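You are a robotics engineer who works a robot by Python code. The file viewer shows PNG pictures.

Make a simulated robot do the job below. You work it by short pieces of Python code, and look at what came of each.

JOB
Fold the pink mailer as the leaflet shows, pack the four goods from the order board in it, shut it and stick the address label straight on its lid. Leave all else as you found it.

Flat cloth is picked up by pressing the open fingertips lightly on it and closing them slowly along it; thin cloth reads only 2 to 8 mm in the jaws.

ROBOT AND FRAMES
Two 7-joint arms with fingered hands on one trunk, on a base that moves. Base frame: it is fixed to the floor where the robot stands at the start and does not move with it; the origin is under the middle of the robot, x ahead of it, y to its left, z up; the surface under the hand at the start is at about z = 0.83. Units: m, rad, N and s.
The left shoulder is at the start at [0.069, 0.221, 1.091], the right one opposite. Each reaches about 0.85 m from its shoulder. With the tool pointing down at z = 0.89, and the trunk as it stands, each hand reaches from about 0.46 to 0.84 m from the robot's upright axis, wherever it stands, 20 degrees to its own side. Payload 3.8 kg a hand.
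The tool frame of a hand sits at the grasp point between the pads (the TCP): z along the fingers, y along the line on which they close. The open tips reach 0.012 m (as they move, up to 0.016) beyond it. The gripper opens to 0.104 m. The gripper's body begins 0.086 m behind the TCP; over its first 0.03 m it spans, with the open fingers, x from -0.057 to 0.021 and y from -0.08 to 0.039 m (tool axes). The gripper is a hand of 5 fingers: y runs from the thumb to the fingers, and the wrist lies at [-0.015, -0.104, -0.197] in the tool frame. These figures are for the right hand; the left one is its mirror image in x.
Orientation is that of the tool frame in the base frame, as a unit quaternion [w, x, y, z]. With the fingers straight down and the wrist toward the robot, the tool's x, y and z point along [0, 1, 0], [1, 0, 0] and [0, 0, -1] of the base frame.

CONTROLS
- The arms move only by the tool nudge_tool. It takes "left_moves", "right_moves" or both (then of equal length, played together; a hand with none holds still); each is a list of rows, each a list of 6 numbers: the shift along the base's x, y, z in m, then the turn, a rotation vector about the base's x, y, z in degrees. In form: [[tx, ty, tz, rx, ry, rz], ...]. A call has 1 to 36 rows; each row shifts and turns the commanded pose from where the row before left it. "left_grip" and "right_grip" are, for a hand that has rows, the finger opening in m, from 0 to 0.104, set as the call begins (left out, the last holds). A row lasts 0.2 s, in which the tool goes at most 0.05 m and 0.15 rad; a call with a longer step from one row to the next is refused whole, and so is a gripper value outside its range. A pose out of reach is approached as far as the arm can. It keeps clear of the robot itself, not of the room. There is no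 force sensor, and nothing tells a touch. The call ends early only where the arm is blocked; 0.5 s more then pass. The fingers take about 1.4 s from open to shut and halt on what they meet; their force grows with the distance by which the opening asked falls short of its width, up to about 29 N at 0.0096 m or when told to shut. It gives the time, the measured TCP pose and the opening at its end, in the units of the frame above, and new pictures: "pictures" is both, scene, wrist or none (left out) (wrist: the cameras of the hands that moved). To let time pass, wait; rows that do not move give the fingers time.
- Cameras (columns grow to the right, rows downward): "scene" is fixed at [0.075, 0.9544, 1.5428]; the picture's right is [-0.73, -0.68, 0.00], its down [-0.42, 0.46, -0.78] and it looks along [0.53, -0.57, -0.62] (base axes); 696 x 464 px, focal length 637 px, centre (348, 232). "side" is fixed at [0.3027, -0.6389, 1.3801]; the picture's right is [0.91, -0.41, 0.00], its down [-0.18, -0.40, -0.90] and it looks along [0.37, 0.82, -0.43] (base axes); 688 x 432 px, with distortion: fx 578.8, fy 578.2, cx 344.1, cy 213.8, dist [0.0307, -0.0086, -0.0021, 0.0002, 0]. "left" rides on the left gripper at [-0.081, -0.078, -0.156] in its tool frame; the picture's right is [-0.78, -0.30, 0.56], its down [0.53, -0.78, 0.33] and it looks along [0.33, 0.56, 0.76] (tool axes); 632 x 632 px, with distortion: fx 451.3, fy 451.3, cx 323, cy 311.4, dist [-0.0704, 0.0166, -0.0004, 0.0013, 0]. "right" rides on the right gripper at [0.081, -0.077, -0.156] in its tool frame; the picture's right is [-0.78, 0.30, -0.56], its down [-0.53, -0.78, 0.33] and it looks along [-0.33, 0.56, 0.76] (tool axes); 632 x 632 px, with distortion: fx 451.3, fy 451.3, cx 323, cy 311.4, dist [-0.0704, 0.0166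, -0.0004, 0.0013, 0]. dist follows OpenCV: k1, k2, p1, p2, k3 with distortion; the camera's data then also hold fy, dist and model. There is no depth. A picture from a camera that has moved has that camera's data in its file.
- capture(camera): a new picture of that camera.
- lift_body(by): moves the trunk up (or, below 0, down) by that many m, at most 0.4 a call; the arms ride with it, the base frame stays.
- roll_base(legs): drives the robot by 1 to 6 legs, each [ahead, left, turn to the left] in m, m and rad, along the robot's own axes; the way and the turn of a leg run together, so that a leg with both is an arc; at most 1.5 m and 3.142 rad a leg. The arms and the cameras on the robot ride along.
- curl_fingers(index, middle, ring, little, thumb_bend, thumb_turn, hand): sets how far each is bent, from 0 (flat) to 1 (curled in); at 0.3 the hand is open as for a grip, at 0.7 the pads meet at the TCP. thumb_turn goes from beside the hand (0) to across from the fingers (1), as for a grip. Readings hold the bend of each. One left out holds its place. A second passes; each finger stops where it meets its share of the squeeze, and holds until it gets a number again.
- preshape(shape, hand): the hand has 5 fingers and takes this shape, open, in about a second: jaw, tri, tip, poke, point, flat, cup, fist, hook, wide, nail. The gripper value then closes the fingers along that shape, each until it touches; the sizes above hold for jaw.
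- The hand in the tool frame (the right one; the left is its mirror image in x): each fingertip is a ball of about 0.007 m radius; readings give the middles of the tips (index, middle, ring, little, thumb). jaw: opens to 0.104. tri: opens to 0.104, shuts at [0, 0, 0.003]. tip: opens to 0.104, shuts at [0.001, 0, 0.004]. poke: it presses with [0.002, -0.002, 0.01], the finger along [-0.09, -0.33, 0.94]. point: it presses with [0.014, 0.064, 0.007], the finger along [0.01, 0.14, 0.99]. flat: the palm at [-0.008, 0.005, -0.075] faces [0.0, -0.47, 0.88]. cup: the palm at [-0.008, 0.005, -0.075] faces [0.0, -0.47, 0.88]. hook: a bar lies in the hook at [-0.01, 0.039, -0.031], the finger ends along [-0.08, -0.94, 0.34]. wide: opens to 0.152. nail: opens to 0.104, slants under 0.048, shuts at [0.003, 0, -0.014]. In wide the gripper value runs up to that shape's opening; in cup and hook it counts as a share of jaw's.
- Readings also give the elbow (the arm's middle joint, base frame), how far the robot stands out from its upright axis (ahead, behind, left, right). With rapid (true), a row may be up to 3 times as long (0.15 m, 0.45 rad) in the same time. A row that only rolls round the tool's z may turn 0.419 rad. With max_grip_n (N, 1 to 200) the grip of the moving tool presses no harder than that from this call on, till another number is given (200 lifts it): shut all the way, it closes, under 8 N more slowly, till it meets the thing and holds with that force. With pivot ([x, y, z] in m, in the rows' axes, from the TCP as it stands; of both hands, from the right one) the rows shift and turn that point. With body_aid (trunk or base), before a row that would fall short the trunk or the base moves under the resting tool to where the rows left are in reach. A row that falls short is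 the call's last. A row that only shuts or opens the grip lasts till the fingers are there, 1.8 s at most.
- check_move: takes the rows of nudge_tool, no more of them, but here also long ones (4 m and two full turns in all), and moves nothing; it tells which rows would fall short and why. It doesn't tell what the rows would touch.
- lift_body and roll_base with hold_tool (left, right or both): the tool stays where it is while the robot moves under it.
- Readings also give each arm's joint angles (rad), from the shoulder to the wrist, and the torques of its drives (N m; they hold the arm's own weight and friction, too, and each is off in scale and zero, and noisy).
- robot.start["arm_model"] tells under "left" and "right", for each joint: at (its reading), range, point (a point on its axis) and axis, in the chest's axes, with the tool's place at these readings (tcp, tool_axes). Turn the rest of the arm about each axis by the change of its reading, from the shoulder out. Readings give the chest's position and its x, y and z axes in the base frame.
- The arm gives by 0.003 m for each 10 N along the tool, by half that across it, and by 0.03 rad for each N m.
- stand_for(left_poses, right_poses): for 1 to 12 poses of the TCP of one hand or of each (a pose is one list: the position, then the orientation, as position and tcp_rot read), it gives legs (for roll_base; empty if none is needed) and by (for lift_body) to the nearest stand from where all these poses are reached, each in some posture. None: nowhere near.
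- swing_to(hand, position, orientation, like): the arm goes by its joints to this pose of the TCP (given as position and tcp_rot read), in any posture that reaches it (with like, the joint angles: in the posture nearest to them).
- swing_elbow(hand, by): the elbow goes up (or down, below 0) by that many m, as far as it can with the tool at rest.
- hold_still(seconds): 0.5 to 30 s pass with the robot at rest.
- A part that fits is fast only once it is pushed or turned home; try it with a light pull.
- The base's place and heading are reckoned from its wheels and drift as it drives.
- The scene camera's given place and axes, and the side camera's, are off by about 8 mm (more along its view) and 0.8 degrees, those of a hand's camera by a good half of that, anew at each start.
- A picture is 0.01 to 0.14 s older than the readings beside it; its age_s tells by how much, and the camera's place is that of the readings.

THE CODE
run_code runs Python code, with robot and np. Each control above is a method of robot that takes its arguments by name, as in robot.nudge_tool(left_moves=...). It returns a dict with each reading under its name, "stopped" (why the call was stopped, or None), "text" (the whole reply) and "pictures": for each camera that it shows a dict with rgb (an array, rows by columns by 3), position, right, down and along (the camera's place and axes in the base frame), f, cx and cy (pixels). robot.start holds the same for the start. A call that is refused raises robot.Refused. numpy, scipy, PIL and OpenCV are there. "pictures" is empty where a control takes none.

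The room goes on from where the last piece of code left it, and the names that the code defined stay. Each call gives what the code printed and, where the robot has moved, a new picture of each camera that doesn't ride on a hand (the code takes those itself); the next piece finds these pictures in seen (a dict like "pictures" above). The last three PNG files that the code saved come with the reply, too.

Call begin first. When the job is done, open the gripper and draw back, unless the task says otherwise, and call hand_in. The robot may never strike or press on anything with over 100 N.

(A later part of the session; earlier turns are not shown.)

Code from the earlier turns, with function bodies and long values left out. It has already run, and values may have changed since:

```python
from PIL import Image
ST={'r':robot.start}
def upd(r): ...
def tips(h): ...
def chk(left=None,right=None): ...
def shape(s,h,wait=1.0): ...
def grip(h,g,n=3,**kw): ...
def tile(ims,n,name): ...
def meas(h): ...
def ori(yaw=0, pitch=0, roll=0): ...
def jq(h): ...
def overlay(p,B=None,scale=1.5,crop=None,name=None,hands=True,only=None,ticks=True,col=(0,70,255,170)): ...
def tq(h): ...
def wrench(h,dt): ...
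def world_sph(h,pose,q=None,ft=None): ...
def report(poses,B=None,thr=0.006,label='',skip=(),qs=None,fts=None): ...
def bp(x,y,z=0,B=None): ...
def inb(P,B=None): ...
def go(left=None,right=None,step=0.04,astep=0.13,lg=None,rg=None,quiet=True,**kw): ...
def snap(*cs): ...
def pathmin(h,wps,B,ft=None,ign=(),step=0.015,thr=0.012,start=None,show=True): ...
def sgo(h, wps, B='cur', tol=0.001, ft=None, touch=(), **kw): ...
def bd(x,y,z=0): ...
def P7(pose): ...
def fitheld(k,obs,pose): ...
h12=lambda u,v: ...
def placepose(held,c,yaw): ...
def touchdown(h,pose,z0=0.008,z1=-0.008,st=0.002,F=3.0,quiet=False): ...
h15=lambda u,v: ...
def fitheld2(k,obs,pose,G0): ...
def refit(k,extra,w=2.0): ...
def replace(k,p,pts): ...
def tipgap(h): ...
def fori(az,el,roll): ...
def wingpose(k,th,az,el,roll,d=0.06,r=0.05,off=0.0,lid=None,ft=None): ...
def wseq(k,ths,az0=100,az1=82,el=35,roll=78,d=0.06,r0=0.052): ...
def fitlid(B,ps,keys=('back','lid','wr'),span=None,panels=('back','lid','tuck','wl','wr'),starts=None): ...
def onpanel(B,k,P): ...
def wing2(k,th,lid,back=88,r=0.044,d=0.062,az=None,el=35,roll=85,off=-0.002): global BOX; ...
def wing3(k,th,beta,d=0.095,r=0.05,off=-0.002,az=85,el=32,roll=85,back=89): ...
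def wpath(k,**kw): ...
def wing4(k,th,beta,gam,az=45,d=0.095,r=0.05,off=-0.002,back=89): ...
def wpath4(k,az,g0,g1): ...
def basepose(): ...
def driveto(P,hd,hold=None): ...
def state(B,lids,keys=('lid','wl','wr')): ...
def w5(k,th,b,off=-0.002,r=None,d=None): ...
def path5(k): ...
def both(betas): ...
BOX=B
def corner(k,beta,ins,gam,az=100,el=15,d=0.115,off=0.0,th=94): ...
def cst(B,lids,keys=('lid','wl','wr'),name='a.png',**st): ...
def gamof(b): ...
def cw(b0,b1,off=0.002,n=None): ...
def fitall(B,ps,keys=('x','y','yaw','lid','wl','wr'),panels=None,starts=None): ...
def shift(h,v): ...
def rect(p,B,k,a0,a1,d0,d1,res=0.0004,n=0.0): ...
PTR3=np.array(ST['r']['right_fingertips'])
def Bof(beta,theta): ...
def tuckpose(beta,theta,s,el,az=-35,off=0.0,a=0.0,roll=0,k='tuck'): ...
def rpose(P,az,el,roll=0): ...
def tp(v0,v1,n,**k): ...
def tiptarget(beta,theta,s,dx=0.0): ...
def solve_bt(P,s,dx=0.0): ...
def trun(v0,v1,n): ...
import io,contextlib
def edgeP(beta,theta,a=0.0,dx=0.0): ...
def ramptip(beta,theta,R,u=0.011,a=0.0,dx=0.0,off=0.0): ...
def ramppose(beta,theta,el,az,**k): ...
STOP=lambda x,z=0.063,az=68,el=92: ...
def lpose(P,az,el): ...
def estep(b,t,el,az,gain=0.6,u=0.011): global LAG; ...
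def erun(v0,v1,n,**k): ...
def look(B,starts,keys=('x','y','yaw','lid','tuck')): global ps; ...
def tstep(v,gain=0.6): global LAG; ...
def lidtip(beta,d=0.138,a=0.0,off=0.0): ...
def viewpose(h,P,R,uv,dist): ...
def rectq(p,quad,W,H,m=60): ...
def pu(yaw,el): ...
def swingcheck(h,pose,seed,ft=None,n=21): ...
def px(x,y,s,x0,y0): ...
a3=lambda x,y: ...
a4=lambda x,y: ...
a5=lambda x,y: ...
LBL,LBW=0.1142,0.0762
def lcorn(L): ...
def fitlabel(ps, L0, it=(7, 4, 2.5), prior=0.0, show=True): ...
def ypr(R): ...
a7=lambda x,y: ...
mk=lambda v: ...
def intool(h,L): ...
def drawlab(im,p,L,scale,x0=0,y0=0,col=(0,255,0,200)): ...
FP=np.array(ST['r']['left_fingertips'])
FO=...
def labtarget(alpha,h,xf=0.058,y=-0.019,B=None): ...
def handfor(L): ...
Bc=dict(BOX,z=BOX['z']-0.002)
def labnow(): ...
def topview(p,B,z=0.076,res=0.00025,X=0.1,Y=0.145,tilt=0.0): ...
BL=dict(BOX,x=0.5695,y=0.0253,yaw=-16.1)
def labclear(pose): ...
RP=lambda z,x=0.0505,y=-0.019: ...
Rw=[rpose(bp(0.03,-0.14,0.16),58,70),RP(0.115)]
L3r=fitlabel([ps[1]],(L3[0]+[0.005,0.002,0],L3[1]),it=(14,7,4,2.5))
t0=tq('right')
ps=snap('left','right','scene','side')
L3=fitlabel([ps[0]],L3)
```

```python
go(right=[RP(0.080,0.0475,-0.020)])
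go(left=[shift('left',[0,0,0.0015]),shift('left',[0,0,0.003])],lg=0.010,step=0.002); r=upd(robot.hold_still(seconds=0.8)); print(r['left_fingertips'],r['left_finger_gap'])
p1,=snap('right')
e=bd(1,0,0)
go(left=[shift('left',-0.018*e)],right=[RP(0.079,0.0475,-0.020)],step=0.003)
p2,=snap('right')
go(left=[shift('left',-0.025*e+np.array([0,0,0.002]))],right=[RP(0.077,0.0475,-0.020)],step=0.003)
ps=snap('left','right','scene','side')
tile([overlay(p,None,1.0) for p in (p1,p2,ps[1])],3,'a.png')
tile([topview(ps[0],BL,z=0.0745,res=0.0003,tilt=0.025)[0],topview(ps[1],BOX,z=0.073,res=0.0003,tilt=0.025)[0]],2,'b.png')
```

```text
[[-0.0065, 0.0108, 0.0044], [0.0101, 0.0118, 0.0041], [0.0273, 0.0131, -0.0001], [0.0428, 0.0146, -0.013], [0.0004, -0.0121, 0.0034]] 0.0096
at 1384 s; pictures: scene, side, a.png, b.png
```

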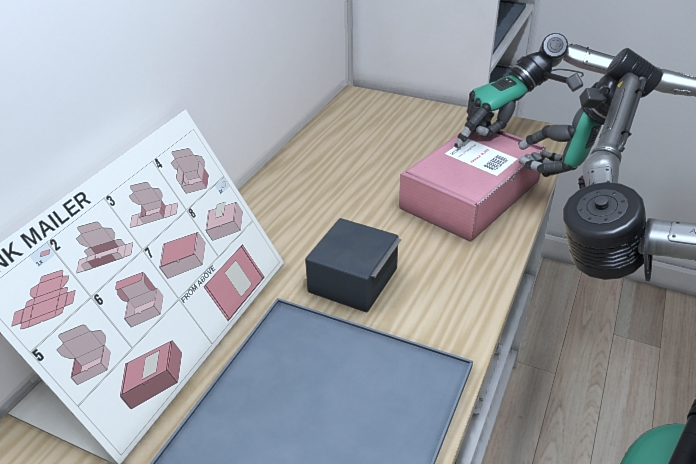

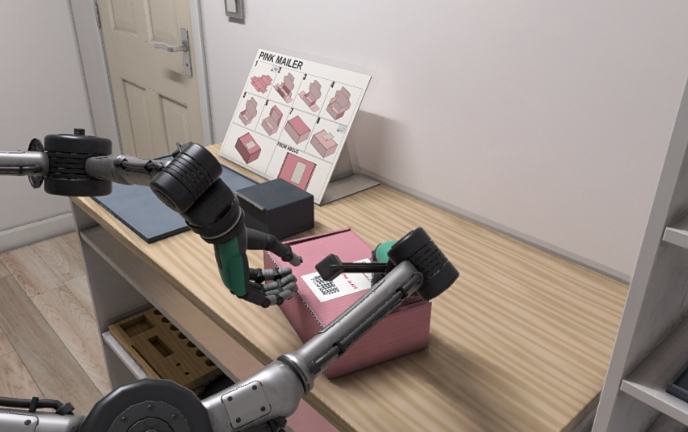

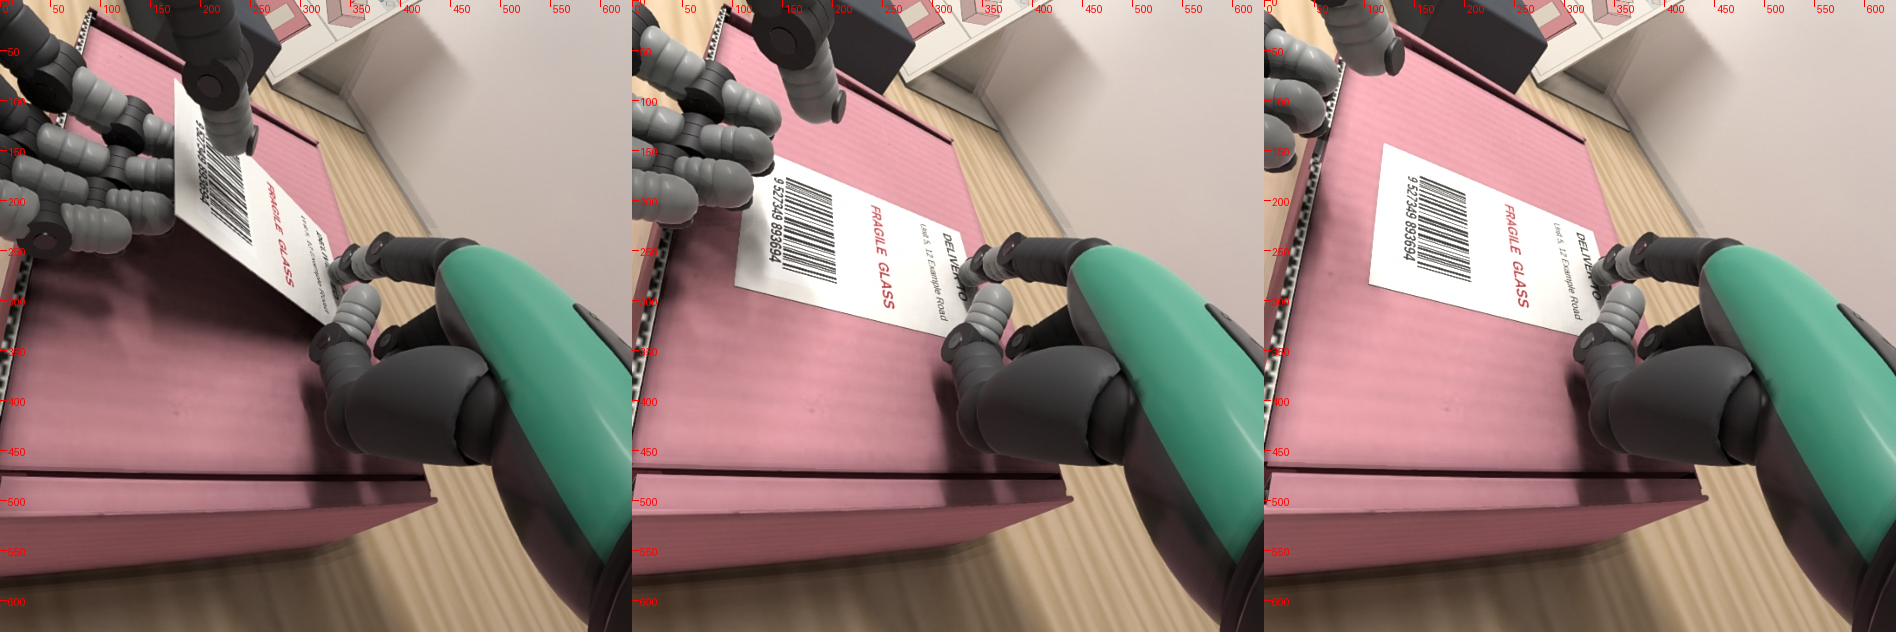

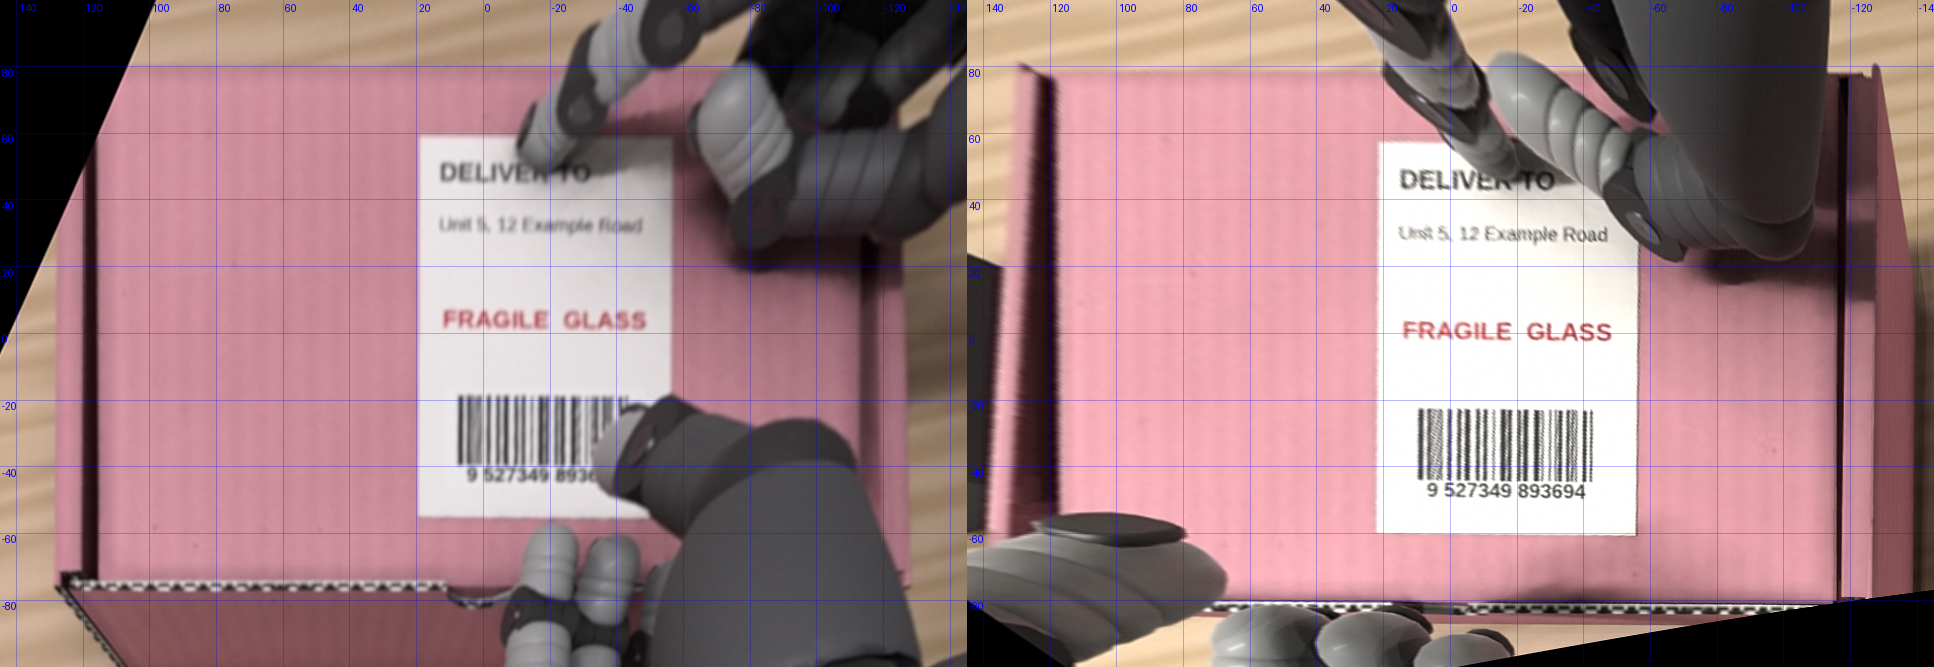

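```python
Lw=[shift('left',-0.03*e+np.array([0,0,0.05])),(np.array([0.50,0.30,1.06]),pu(-8,12))]
pathmin('left',Lw,BOX,FO,thr=0.03); print(chk(left=Lw)[:60])
sgo('left',Lw,ft=FO,step=0.03,astep=0.1,max_grip_n=200)
t0=tq('right')
for z in(0.075,0.073,0.071):
    with contextlib.redirect_stdout(io.StringIO()): go(right=[RP(z,0.0475,-0.020)])
    print(z,np.round(inb(tips('right')[0]),4),np.round(wrench('right',tq('right')-t0),1))
upd(robot.hold_still(seconds=1.0))
go(right=[RP(0.10,0.0475,-0.020)],step=0.008)
def zc(x): return 0.0815+(x-0.05)*0.04
RQ=lambda x,y,dz: rpose(bp(x,y,zc(x)+dz),40,86)
go(right=[RQ(0.001,-0.019,0.02)],step=0.015,astep=0.08)
pr,=snap('right'); topview(pr,BOX,z=0.073,res=0.0003,tilt=0.025)[0].save('a.png')
go(right=[RQ(0.001,-0.019,0.005)],step=0.008); t0=tq('right')
for dz in(0.0,-0.003,-0.006,-0.009,-0.012):
    with contextlib.redirect_stdout(io.StringIO()): go(right=[RQ(0.001,-0.019,dz)])
    f=wrench('right',tq('right')-t0); print(dz,np.round(inb(tips('right')[0]),4),np.round(f,1))
    if f[2]>10: break
upd(robot.hold_still(seconds=1.0)); go(right=[RQ(0.001,-0.019,0.012)],step=0.008)
pr,=snap('right'); topview(pr,BOX,z=0.073,res=0.0003,tilt=0.025)[0].save('b.png')
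```

```text
left 22 steps; {}
every row is in reach
left fingertips at the last pose, as n
0.075 [ 0.049  -0.0192  0.081 ] [-0.4  0.2  1.2]
0.073 [ 0.0474 -0.0178  0.08  ] [-1.9 -0.9  3.2]
0.071 [ 0.047  -0.0182  0.0792] [-2.3 -2.   4.2]
0.0 [ 0.0014 -0.019   0.0803] [ 1.6 -0.1 -0.2]
-0.003 [ 0.0034 -0.0195  0.08  ] [ 2.  -0.4  2.3]
-0.006 [ 0.0023 -0.02    0.0787] [ 1.  -0.9  4.5]
-0.009 [ 0.002  -0.0211  0.0793] [ 1.1 -0.9  7.1]
-0.012 [ 0.0017 -0.0181  0.0779] [ 0.  -1.8 10.2]
at 1397 s; pictures: scene, side, a.png, b.png
```

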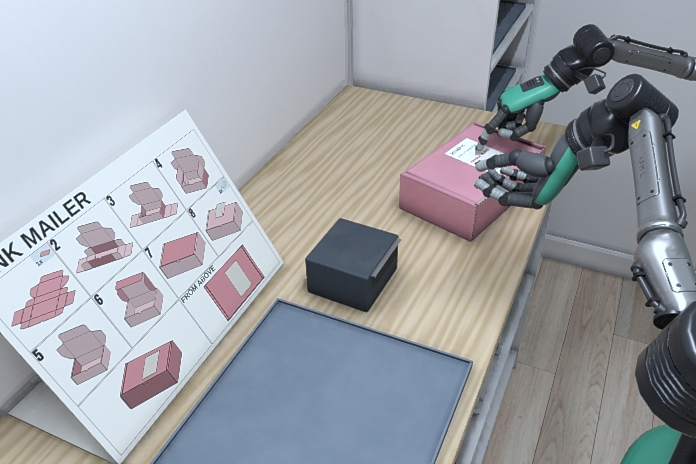

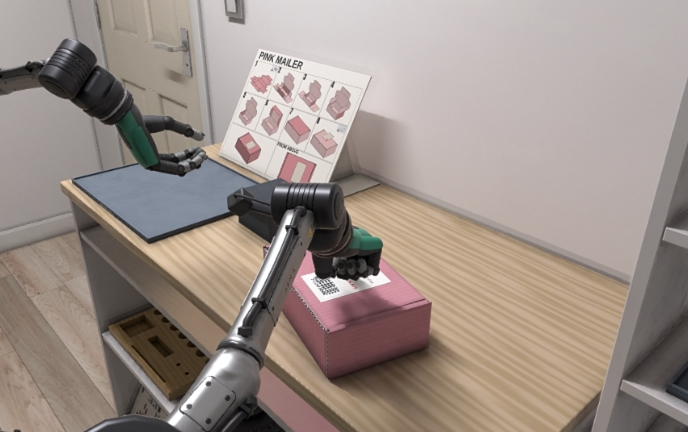

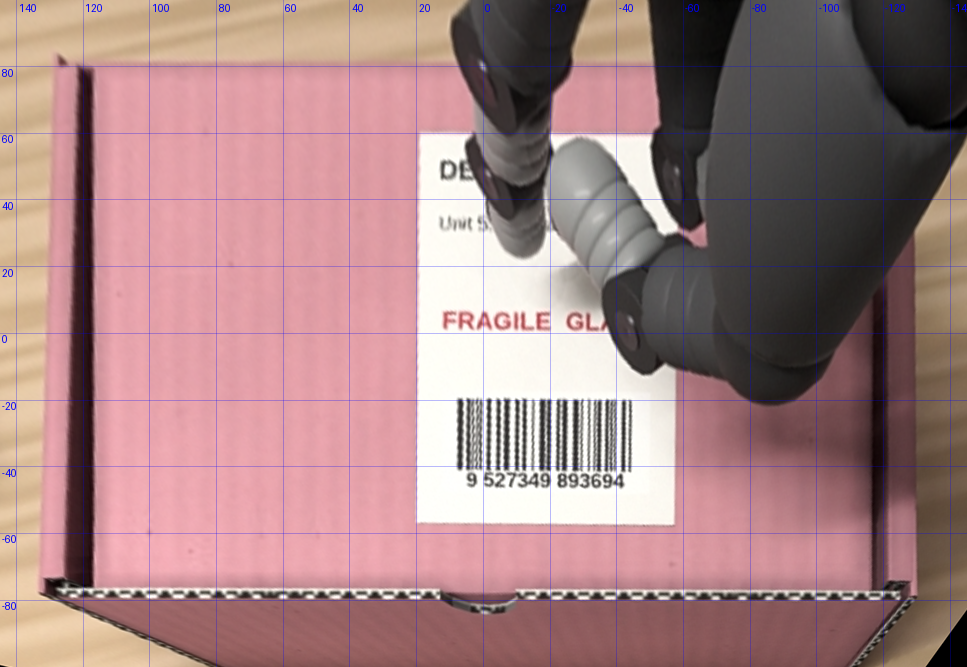

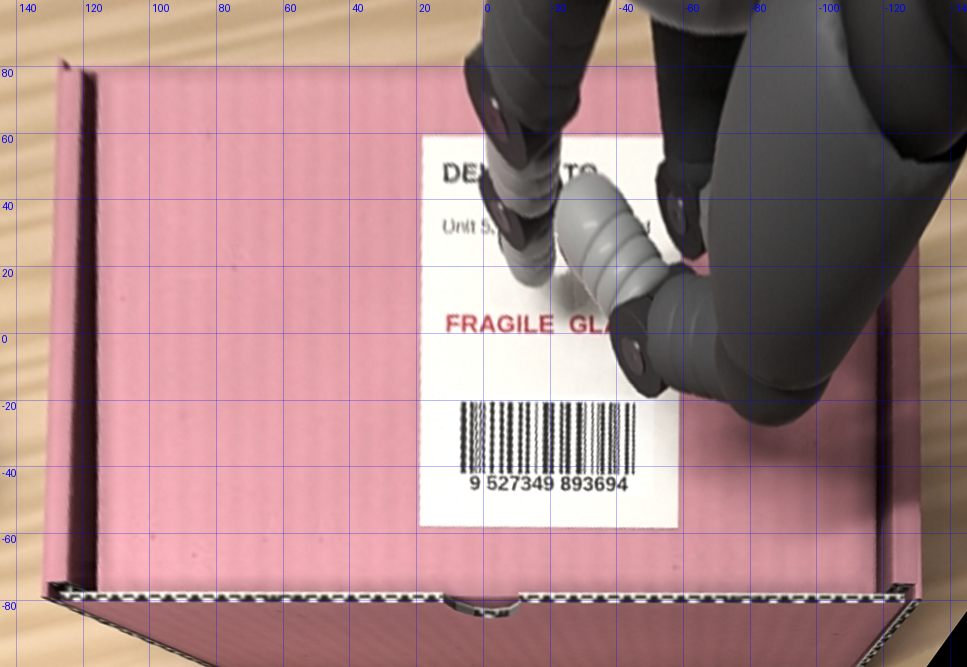

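```python
pts=[]
for i,x in enumerate((-0.046,-0.022,0.002,0.026,0.048)):
    ys=(0.009,-0.019,-0.047); pts+=[(x,y) for y in (ys if i%2==0 else ys[::-1])]
print(chk(right=[RQ(x,y,-0.011) for x,y in pts])[:60])
report({'right':RQ(-0.046,0.009,0),'left':meas('left')},None,fts={'left':FO,'right':PTR3})
out=[]
for x,y in pts:
    with contextlib.redirect_stdout(io.StringIO()):
        go(right=[RQ(x,y,0.012),RQ(x,y,0.004)],step=0.015); t0=tq('right')
        go(right=[RQ(x,y,-0.011)],step=0.005); upd(robot.hold_still(seconds=0.6)); f=wrench('right',tq('right')-t0); T_=inb(tips('right')[0])
        go(right=[RQ(x,y,0.012)],step=0.008)
    out.append((x,y,round(float(f[2]),1),np.round(T_,4).tolist()))
for o in out: print(o)
go(right=[RQ(0.03,-0.09,0.05)],step=0.02)
pr,=snap('right'); topview(pr,BOX,z=0.073,res=0.0003,tilt=0.025)[0].save('a.png')
```

```text
every row is in reach
right fingertips at the last pose, as 
 L-R 186 (palm,cam)
(-0.046, 0.009, 10.3, [-0.0459, 0.0088, 0.079])
(-0.046, -0.019, 10.0, [-0.0458, -0.019, 0.0769])
(-0.046, -0.047, 11.9, [-0.0451, -0.0466, 0.0775])
(-0.022, -0.047, 9.7, [-0.0211, -0.0458, 0.0771])
(-0.022, -0.019, 9.6, [-0.0199, -0.0185, 0.0791])
(-0.022, 0.009, 9.6, [-0.0227, 0.0091, 0.0776])
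(0.002, 0.009, 9.8, [0.0032, 0.01, 0.0773])
(0.002, -0.019, 9.3, [0.0041, -0.02, 0.0797])
(0.002, -0.047, 9.2, [0.0028, -0.0481, 0.0789])
(0.026, -0.047, 8.7, [0.0266, -0.0466, 0.078])
(0.026, -0.019, 8.5, [0.028, -0.0175, 0.079])
(0.026, 0.009, 8.8, [0.0267, 0.0092, 0.0792])
(0.048, 0.009, 7.8, [0.0485, 0.0108, 0.0776])
(0.048, -0.019, 8.7, [0.0503, -0.0189, 0.0806])
(0.048, -0.047, 8.2, [0.0485, -0.046, 0.0801])
at 1451 s; pictures: scene, side, a.png
```

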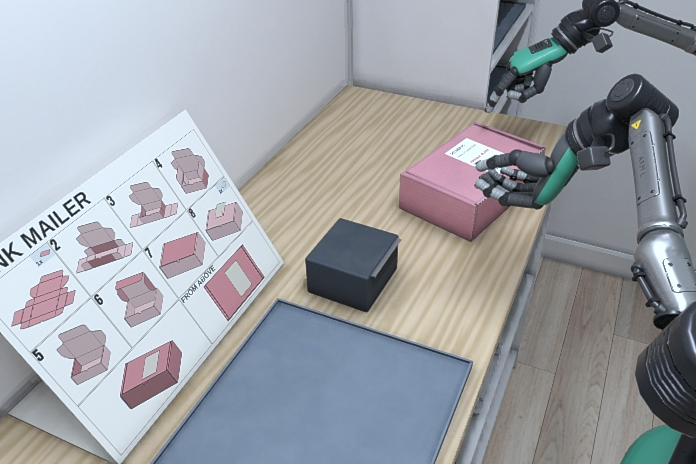

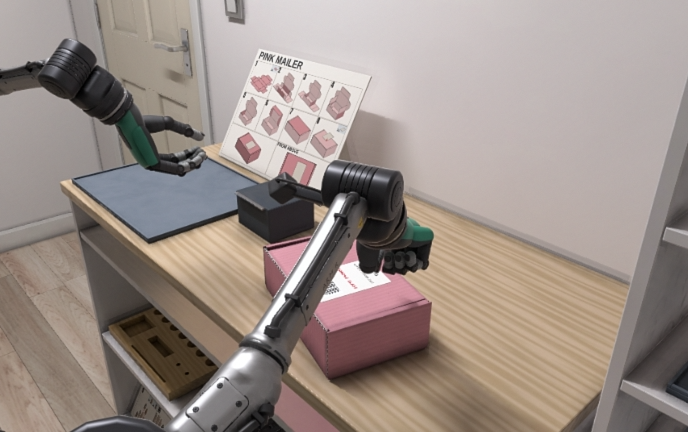

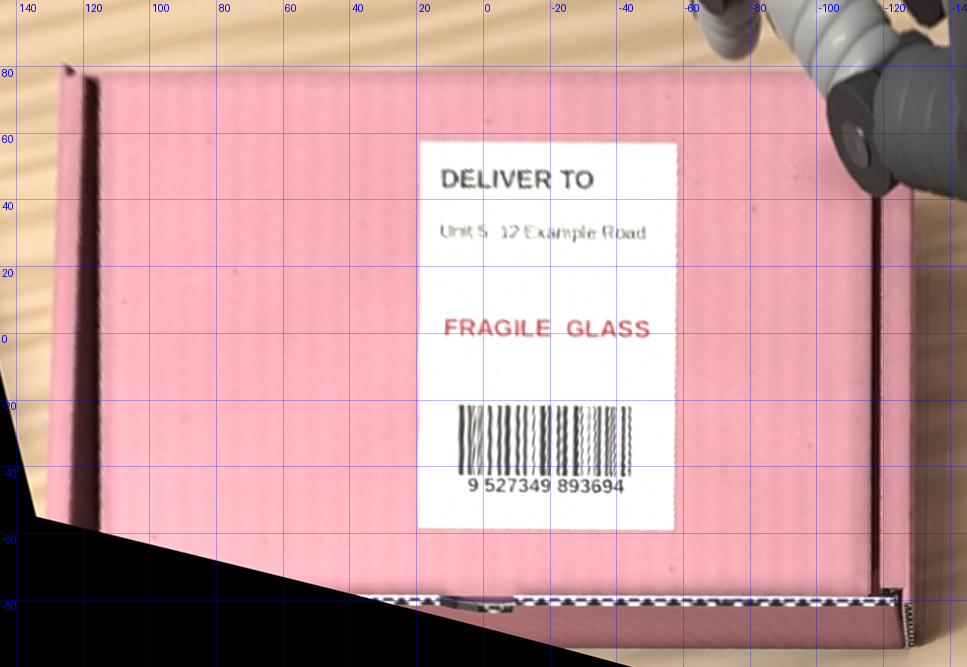

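```python
VIEW=RQ(0.03,-0.09,0.05); before=pr
go(right=[RQ(-0.04,-0.025,0.015),RQ(-0.04,-0.025,0.004)],step=0.02); t0=tq('right')
go(right=[RQ(-0.04,-0.025,-0.002)],step=0.003); print(np.round(wrench('right',tq('right')-t0),1),np.round(inb(tips('right')[0]),4))
go(right=[RQ(-0.04,-0.011,-0.002)],step=0.003); print(np.round(wrench('right',tq('right')-t0),1),np.round(inb(tips('right')[0]),4))
go(right=[RQ(-0.04,-0.011,0.015),VIEW],step=0.015)
pr,=snap('right')
tile([topview(p,BOX,z=0.073,res=0.0003,tilt=0.025)[0] for p in(before,pr)],2,'a.png')
```

```text
[ 0.8 -0.1  1.9] [-0.0388 -0.025   0.0784]
[-1.  -1.5  2.1] [-0.0391 -0.0112  0.079 ]
at 1458 s; pictures: scene, side, a.png
```

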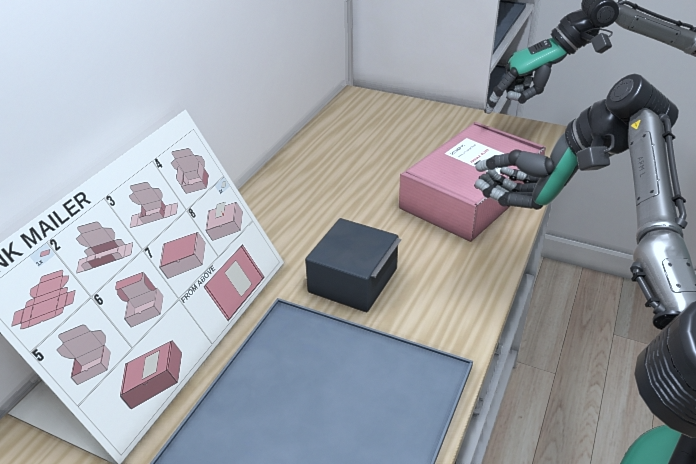

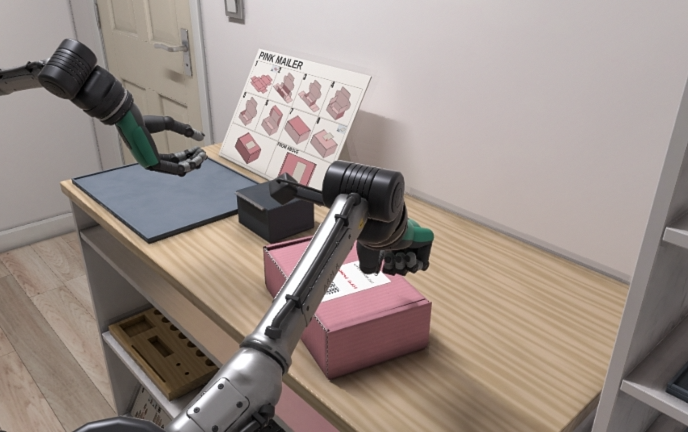

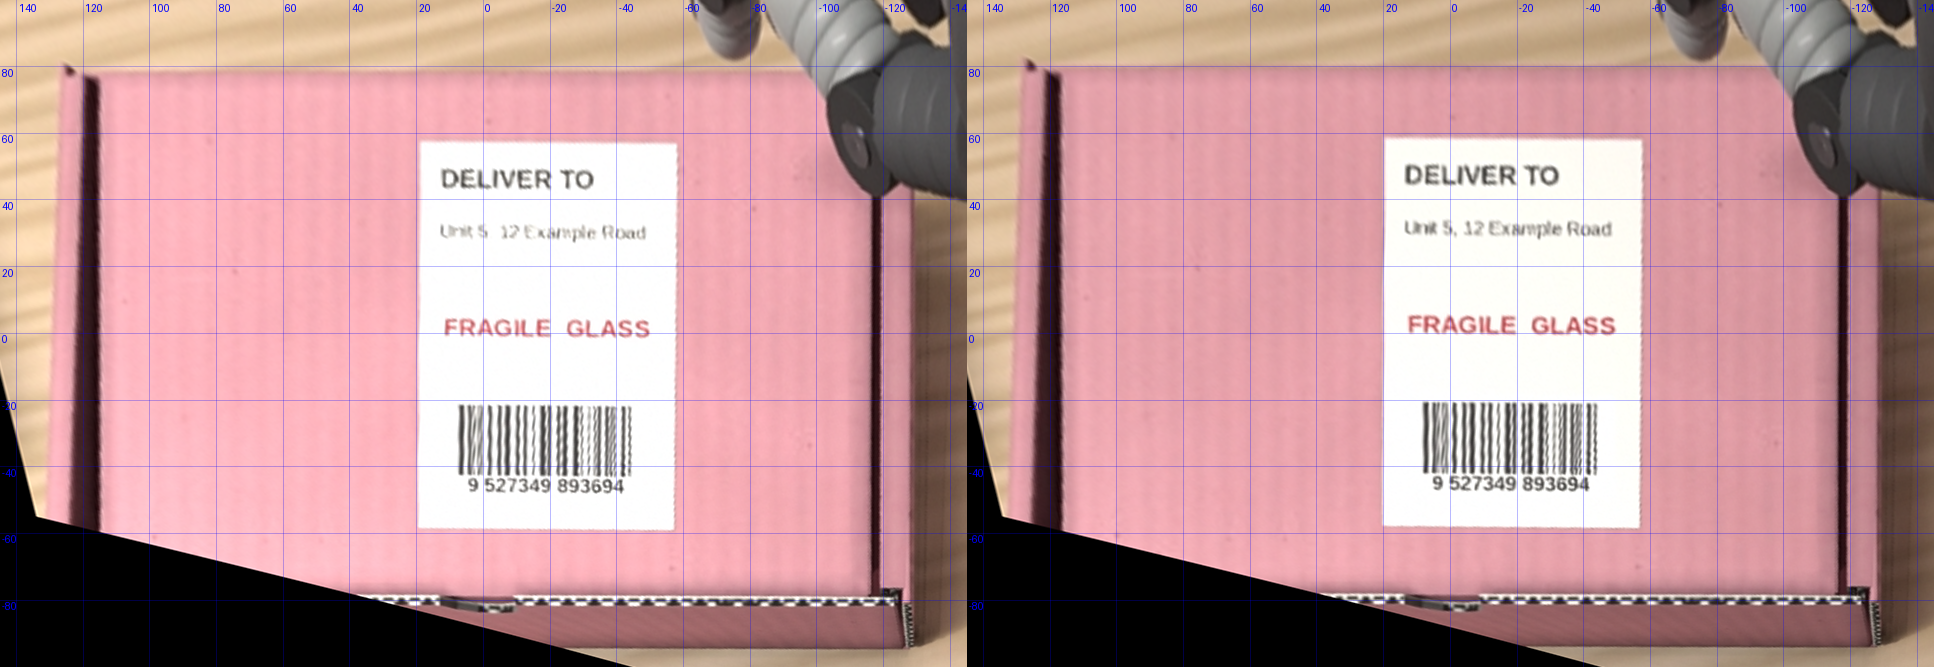

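```python
Rw=[shift('right',[0,0,0.06]),(np.array([0.43,-0.22,1.06]),ori(-5,25,0))]
pathmin('right',Rw,BOX,PTR3,thr=0.04); print(chk(right=Rw)[:60])
sgo('right',Rw,ft=PTR3,step=0.035,astep=0.12)
shape('jaw','right'); grip('right',0.104); grip('left',0.104,max_grip_n=200)
P0,h0=basepose(); driveto(P0-0.12*np.array([np.cos(np.radians(h0)),np.sin(np.radians(h0))]),h0)
upd(robot.hold_still(seconds=15))
pS,pD=snap('scene','side')
st=robot.start['pictures']; print(list(st))
tile([Image.fromarray(st['scene']['rgb']),Image.fromarray(pS['rgb']),Image.fromarray(st['side']['rgb']) if 'side' in st else Image.new('RGB',(10,10)),Image.fromarray(pD['rgb'])],2,'a.png')
tile([overlay(pS,None,5,(385,110,560,250),ticks=False),overlay(pD,None,4.5,(250,220,445,385),ticks=False)],2,'b.png')
print(ST['r']['left_finger_gap'],ST['r']['right_finger_gap'])
```

```text
right 15 steps; {}
every row is in reach
right fingertips at the last pose, as 
None (array([-0.1821,  0.2127]), np.float64(-13.865578642165922)) [0.3809 0.329  1.0614] [ 0.311  -0.1886  1.0622] [ 1.63   1.248 -1.183  2.332  1.08  -1.511 -1.998] [ 1.161  1.309 -0.723  2.098  0.979 -0.979  0.672]
['scene', 'right', 'left', 'side']
0.097 0.099
at 1485 s; pictures: scene, side, a.png, b.png
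```

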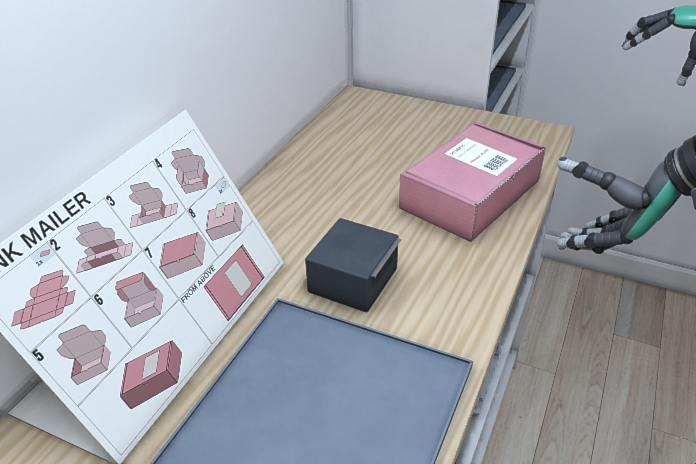

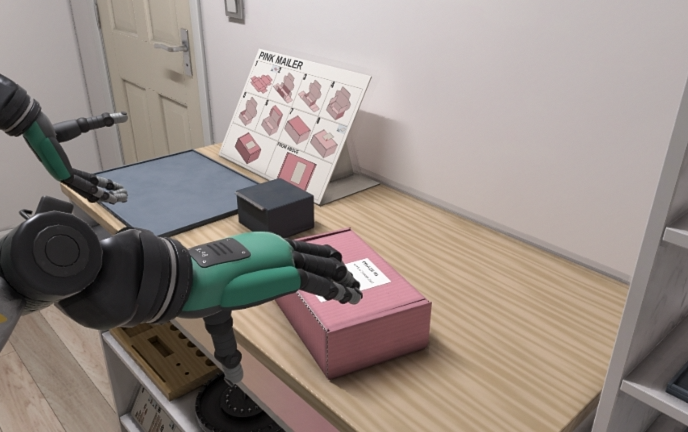

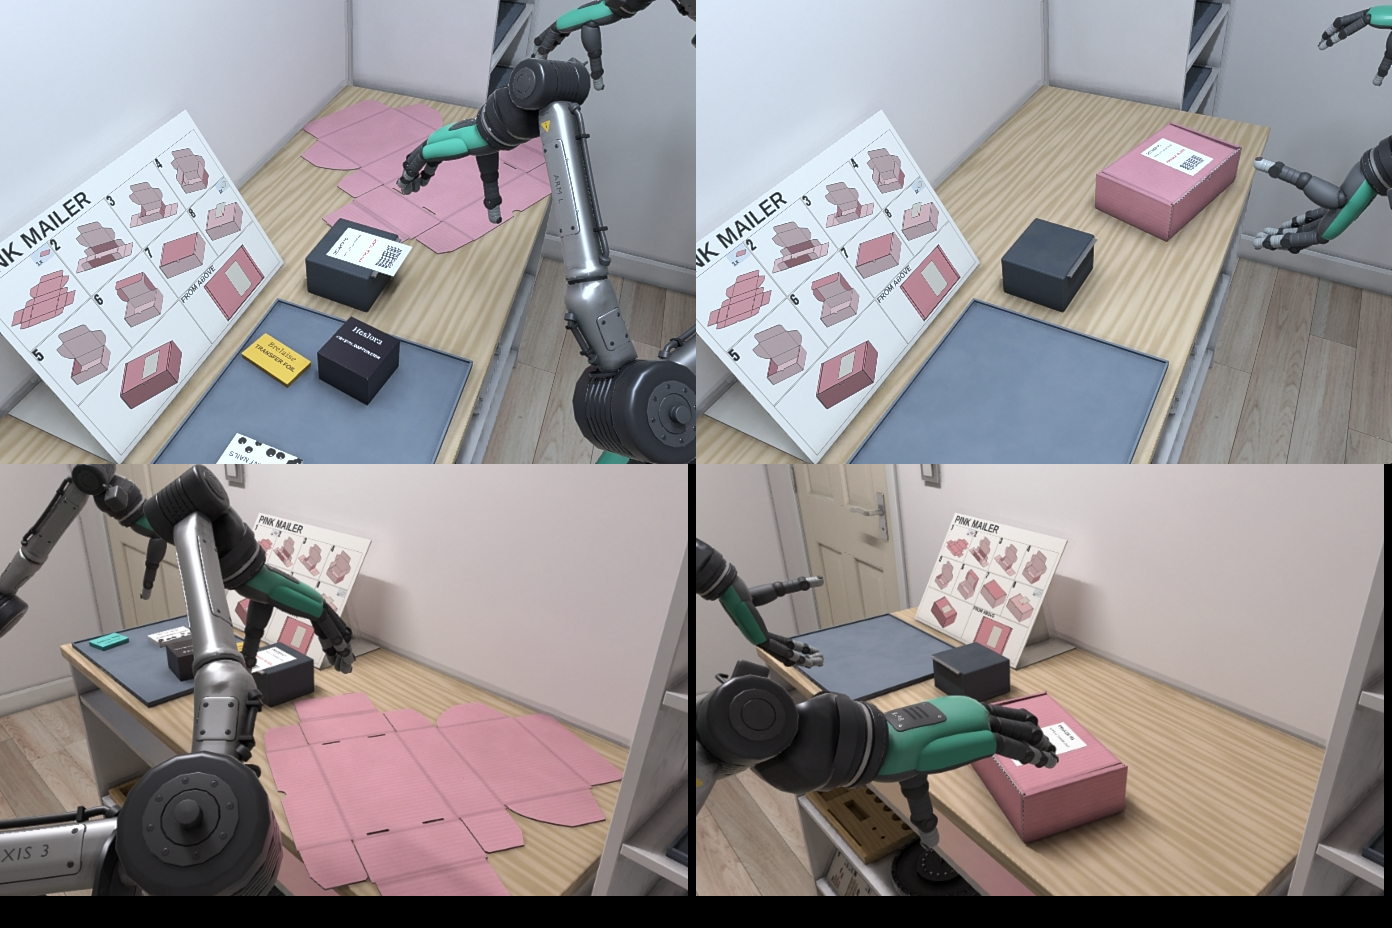

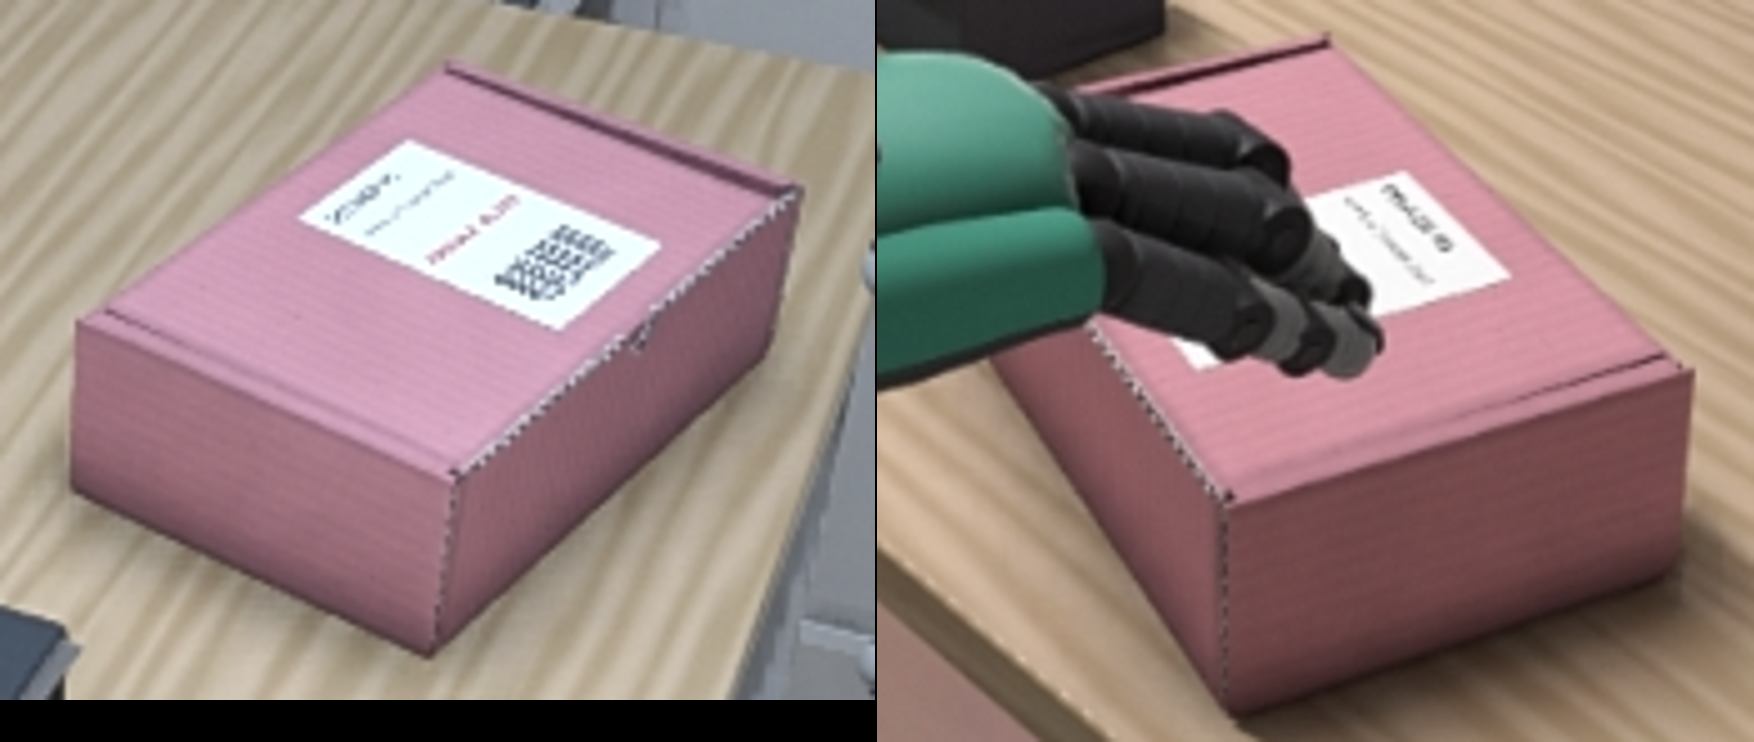

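Request:
hand_in()

```text
Handed in.
```

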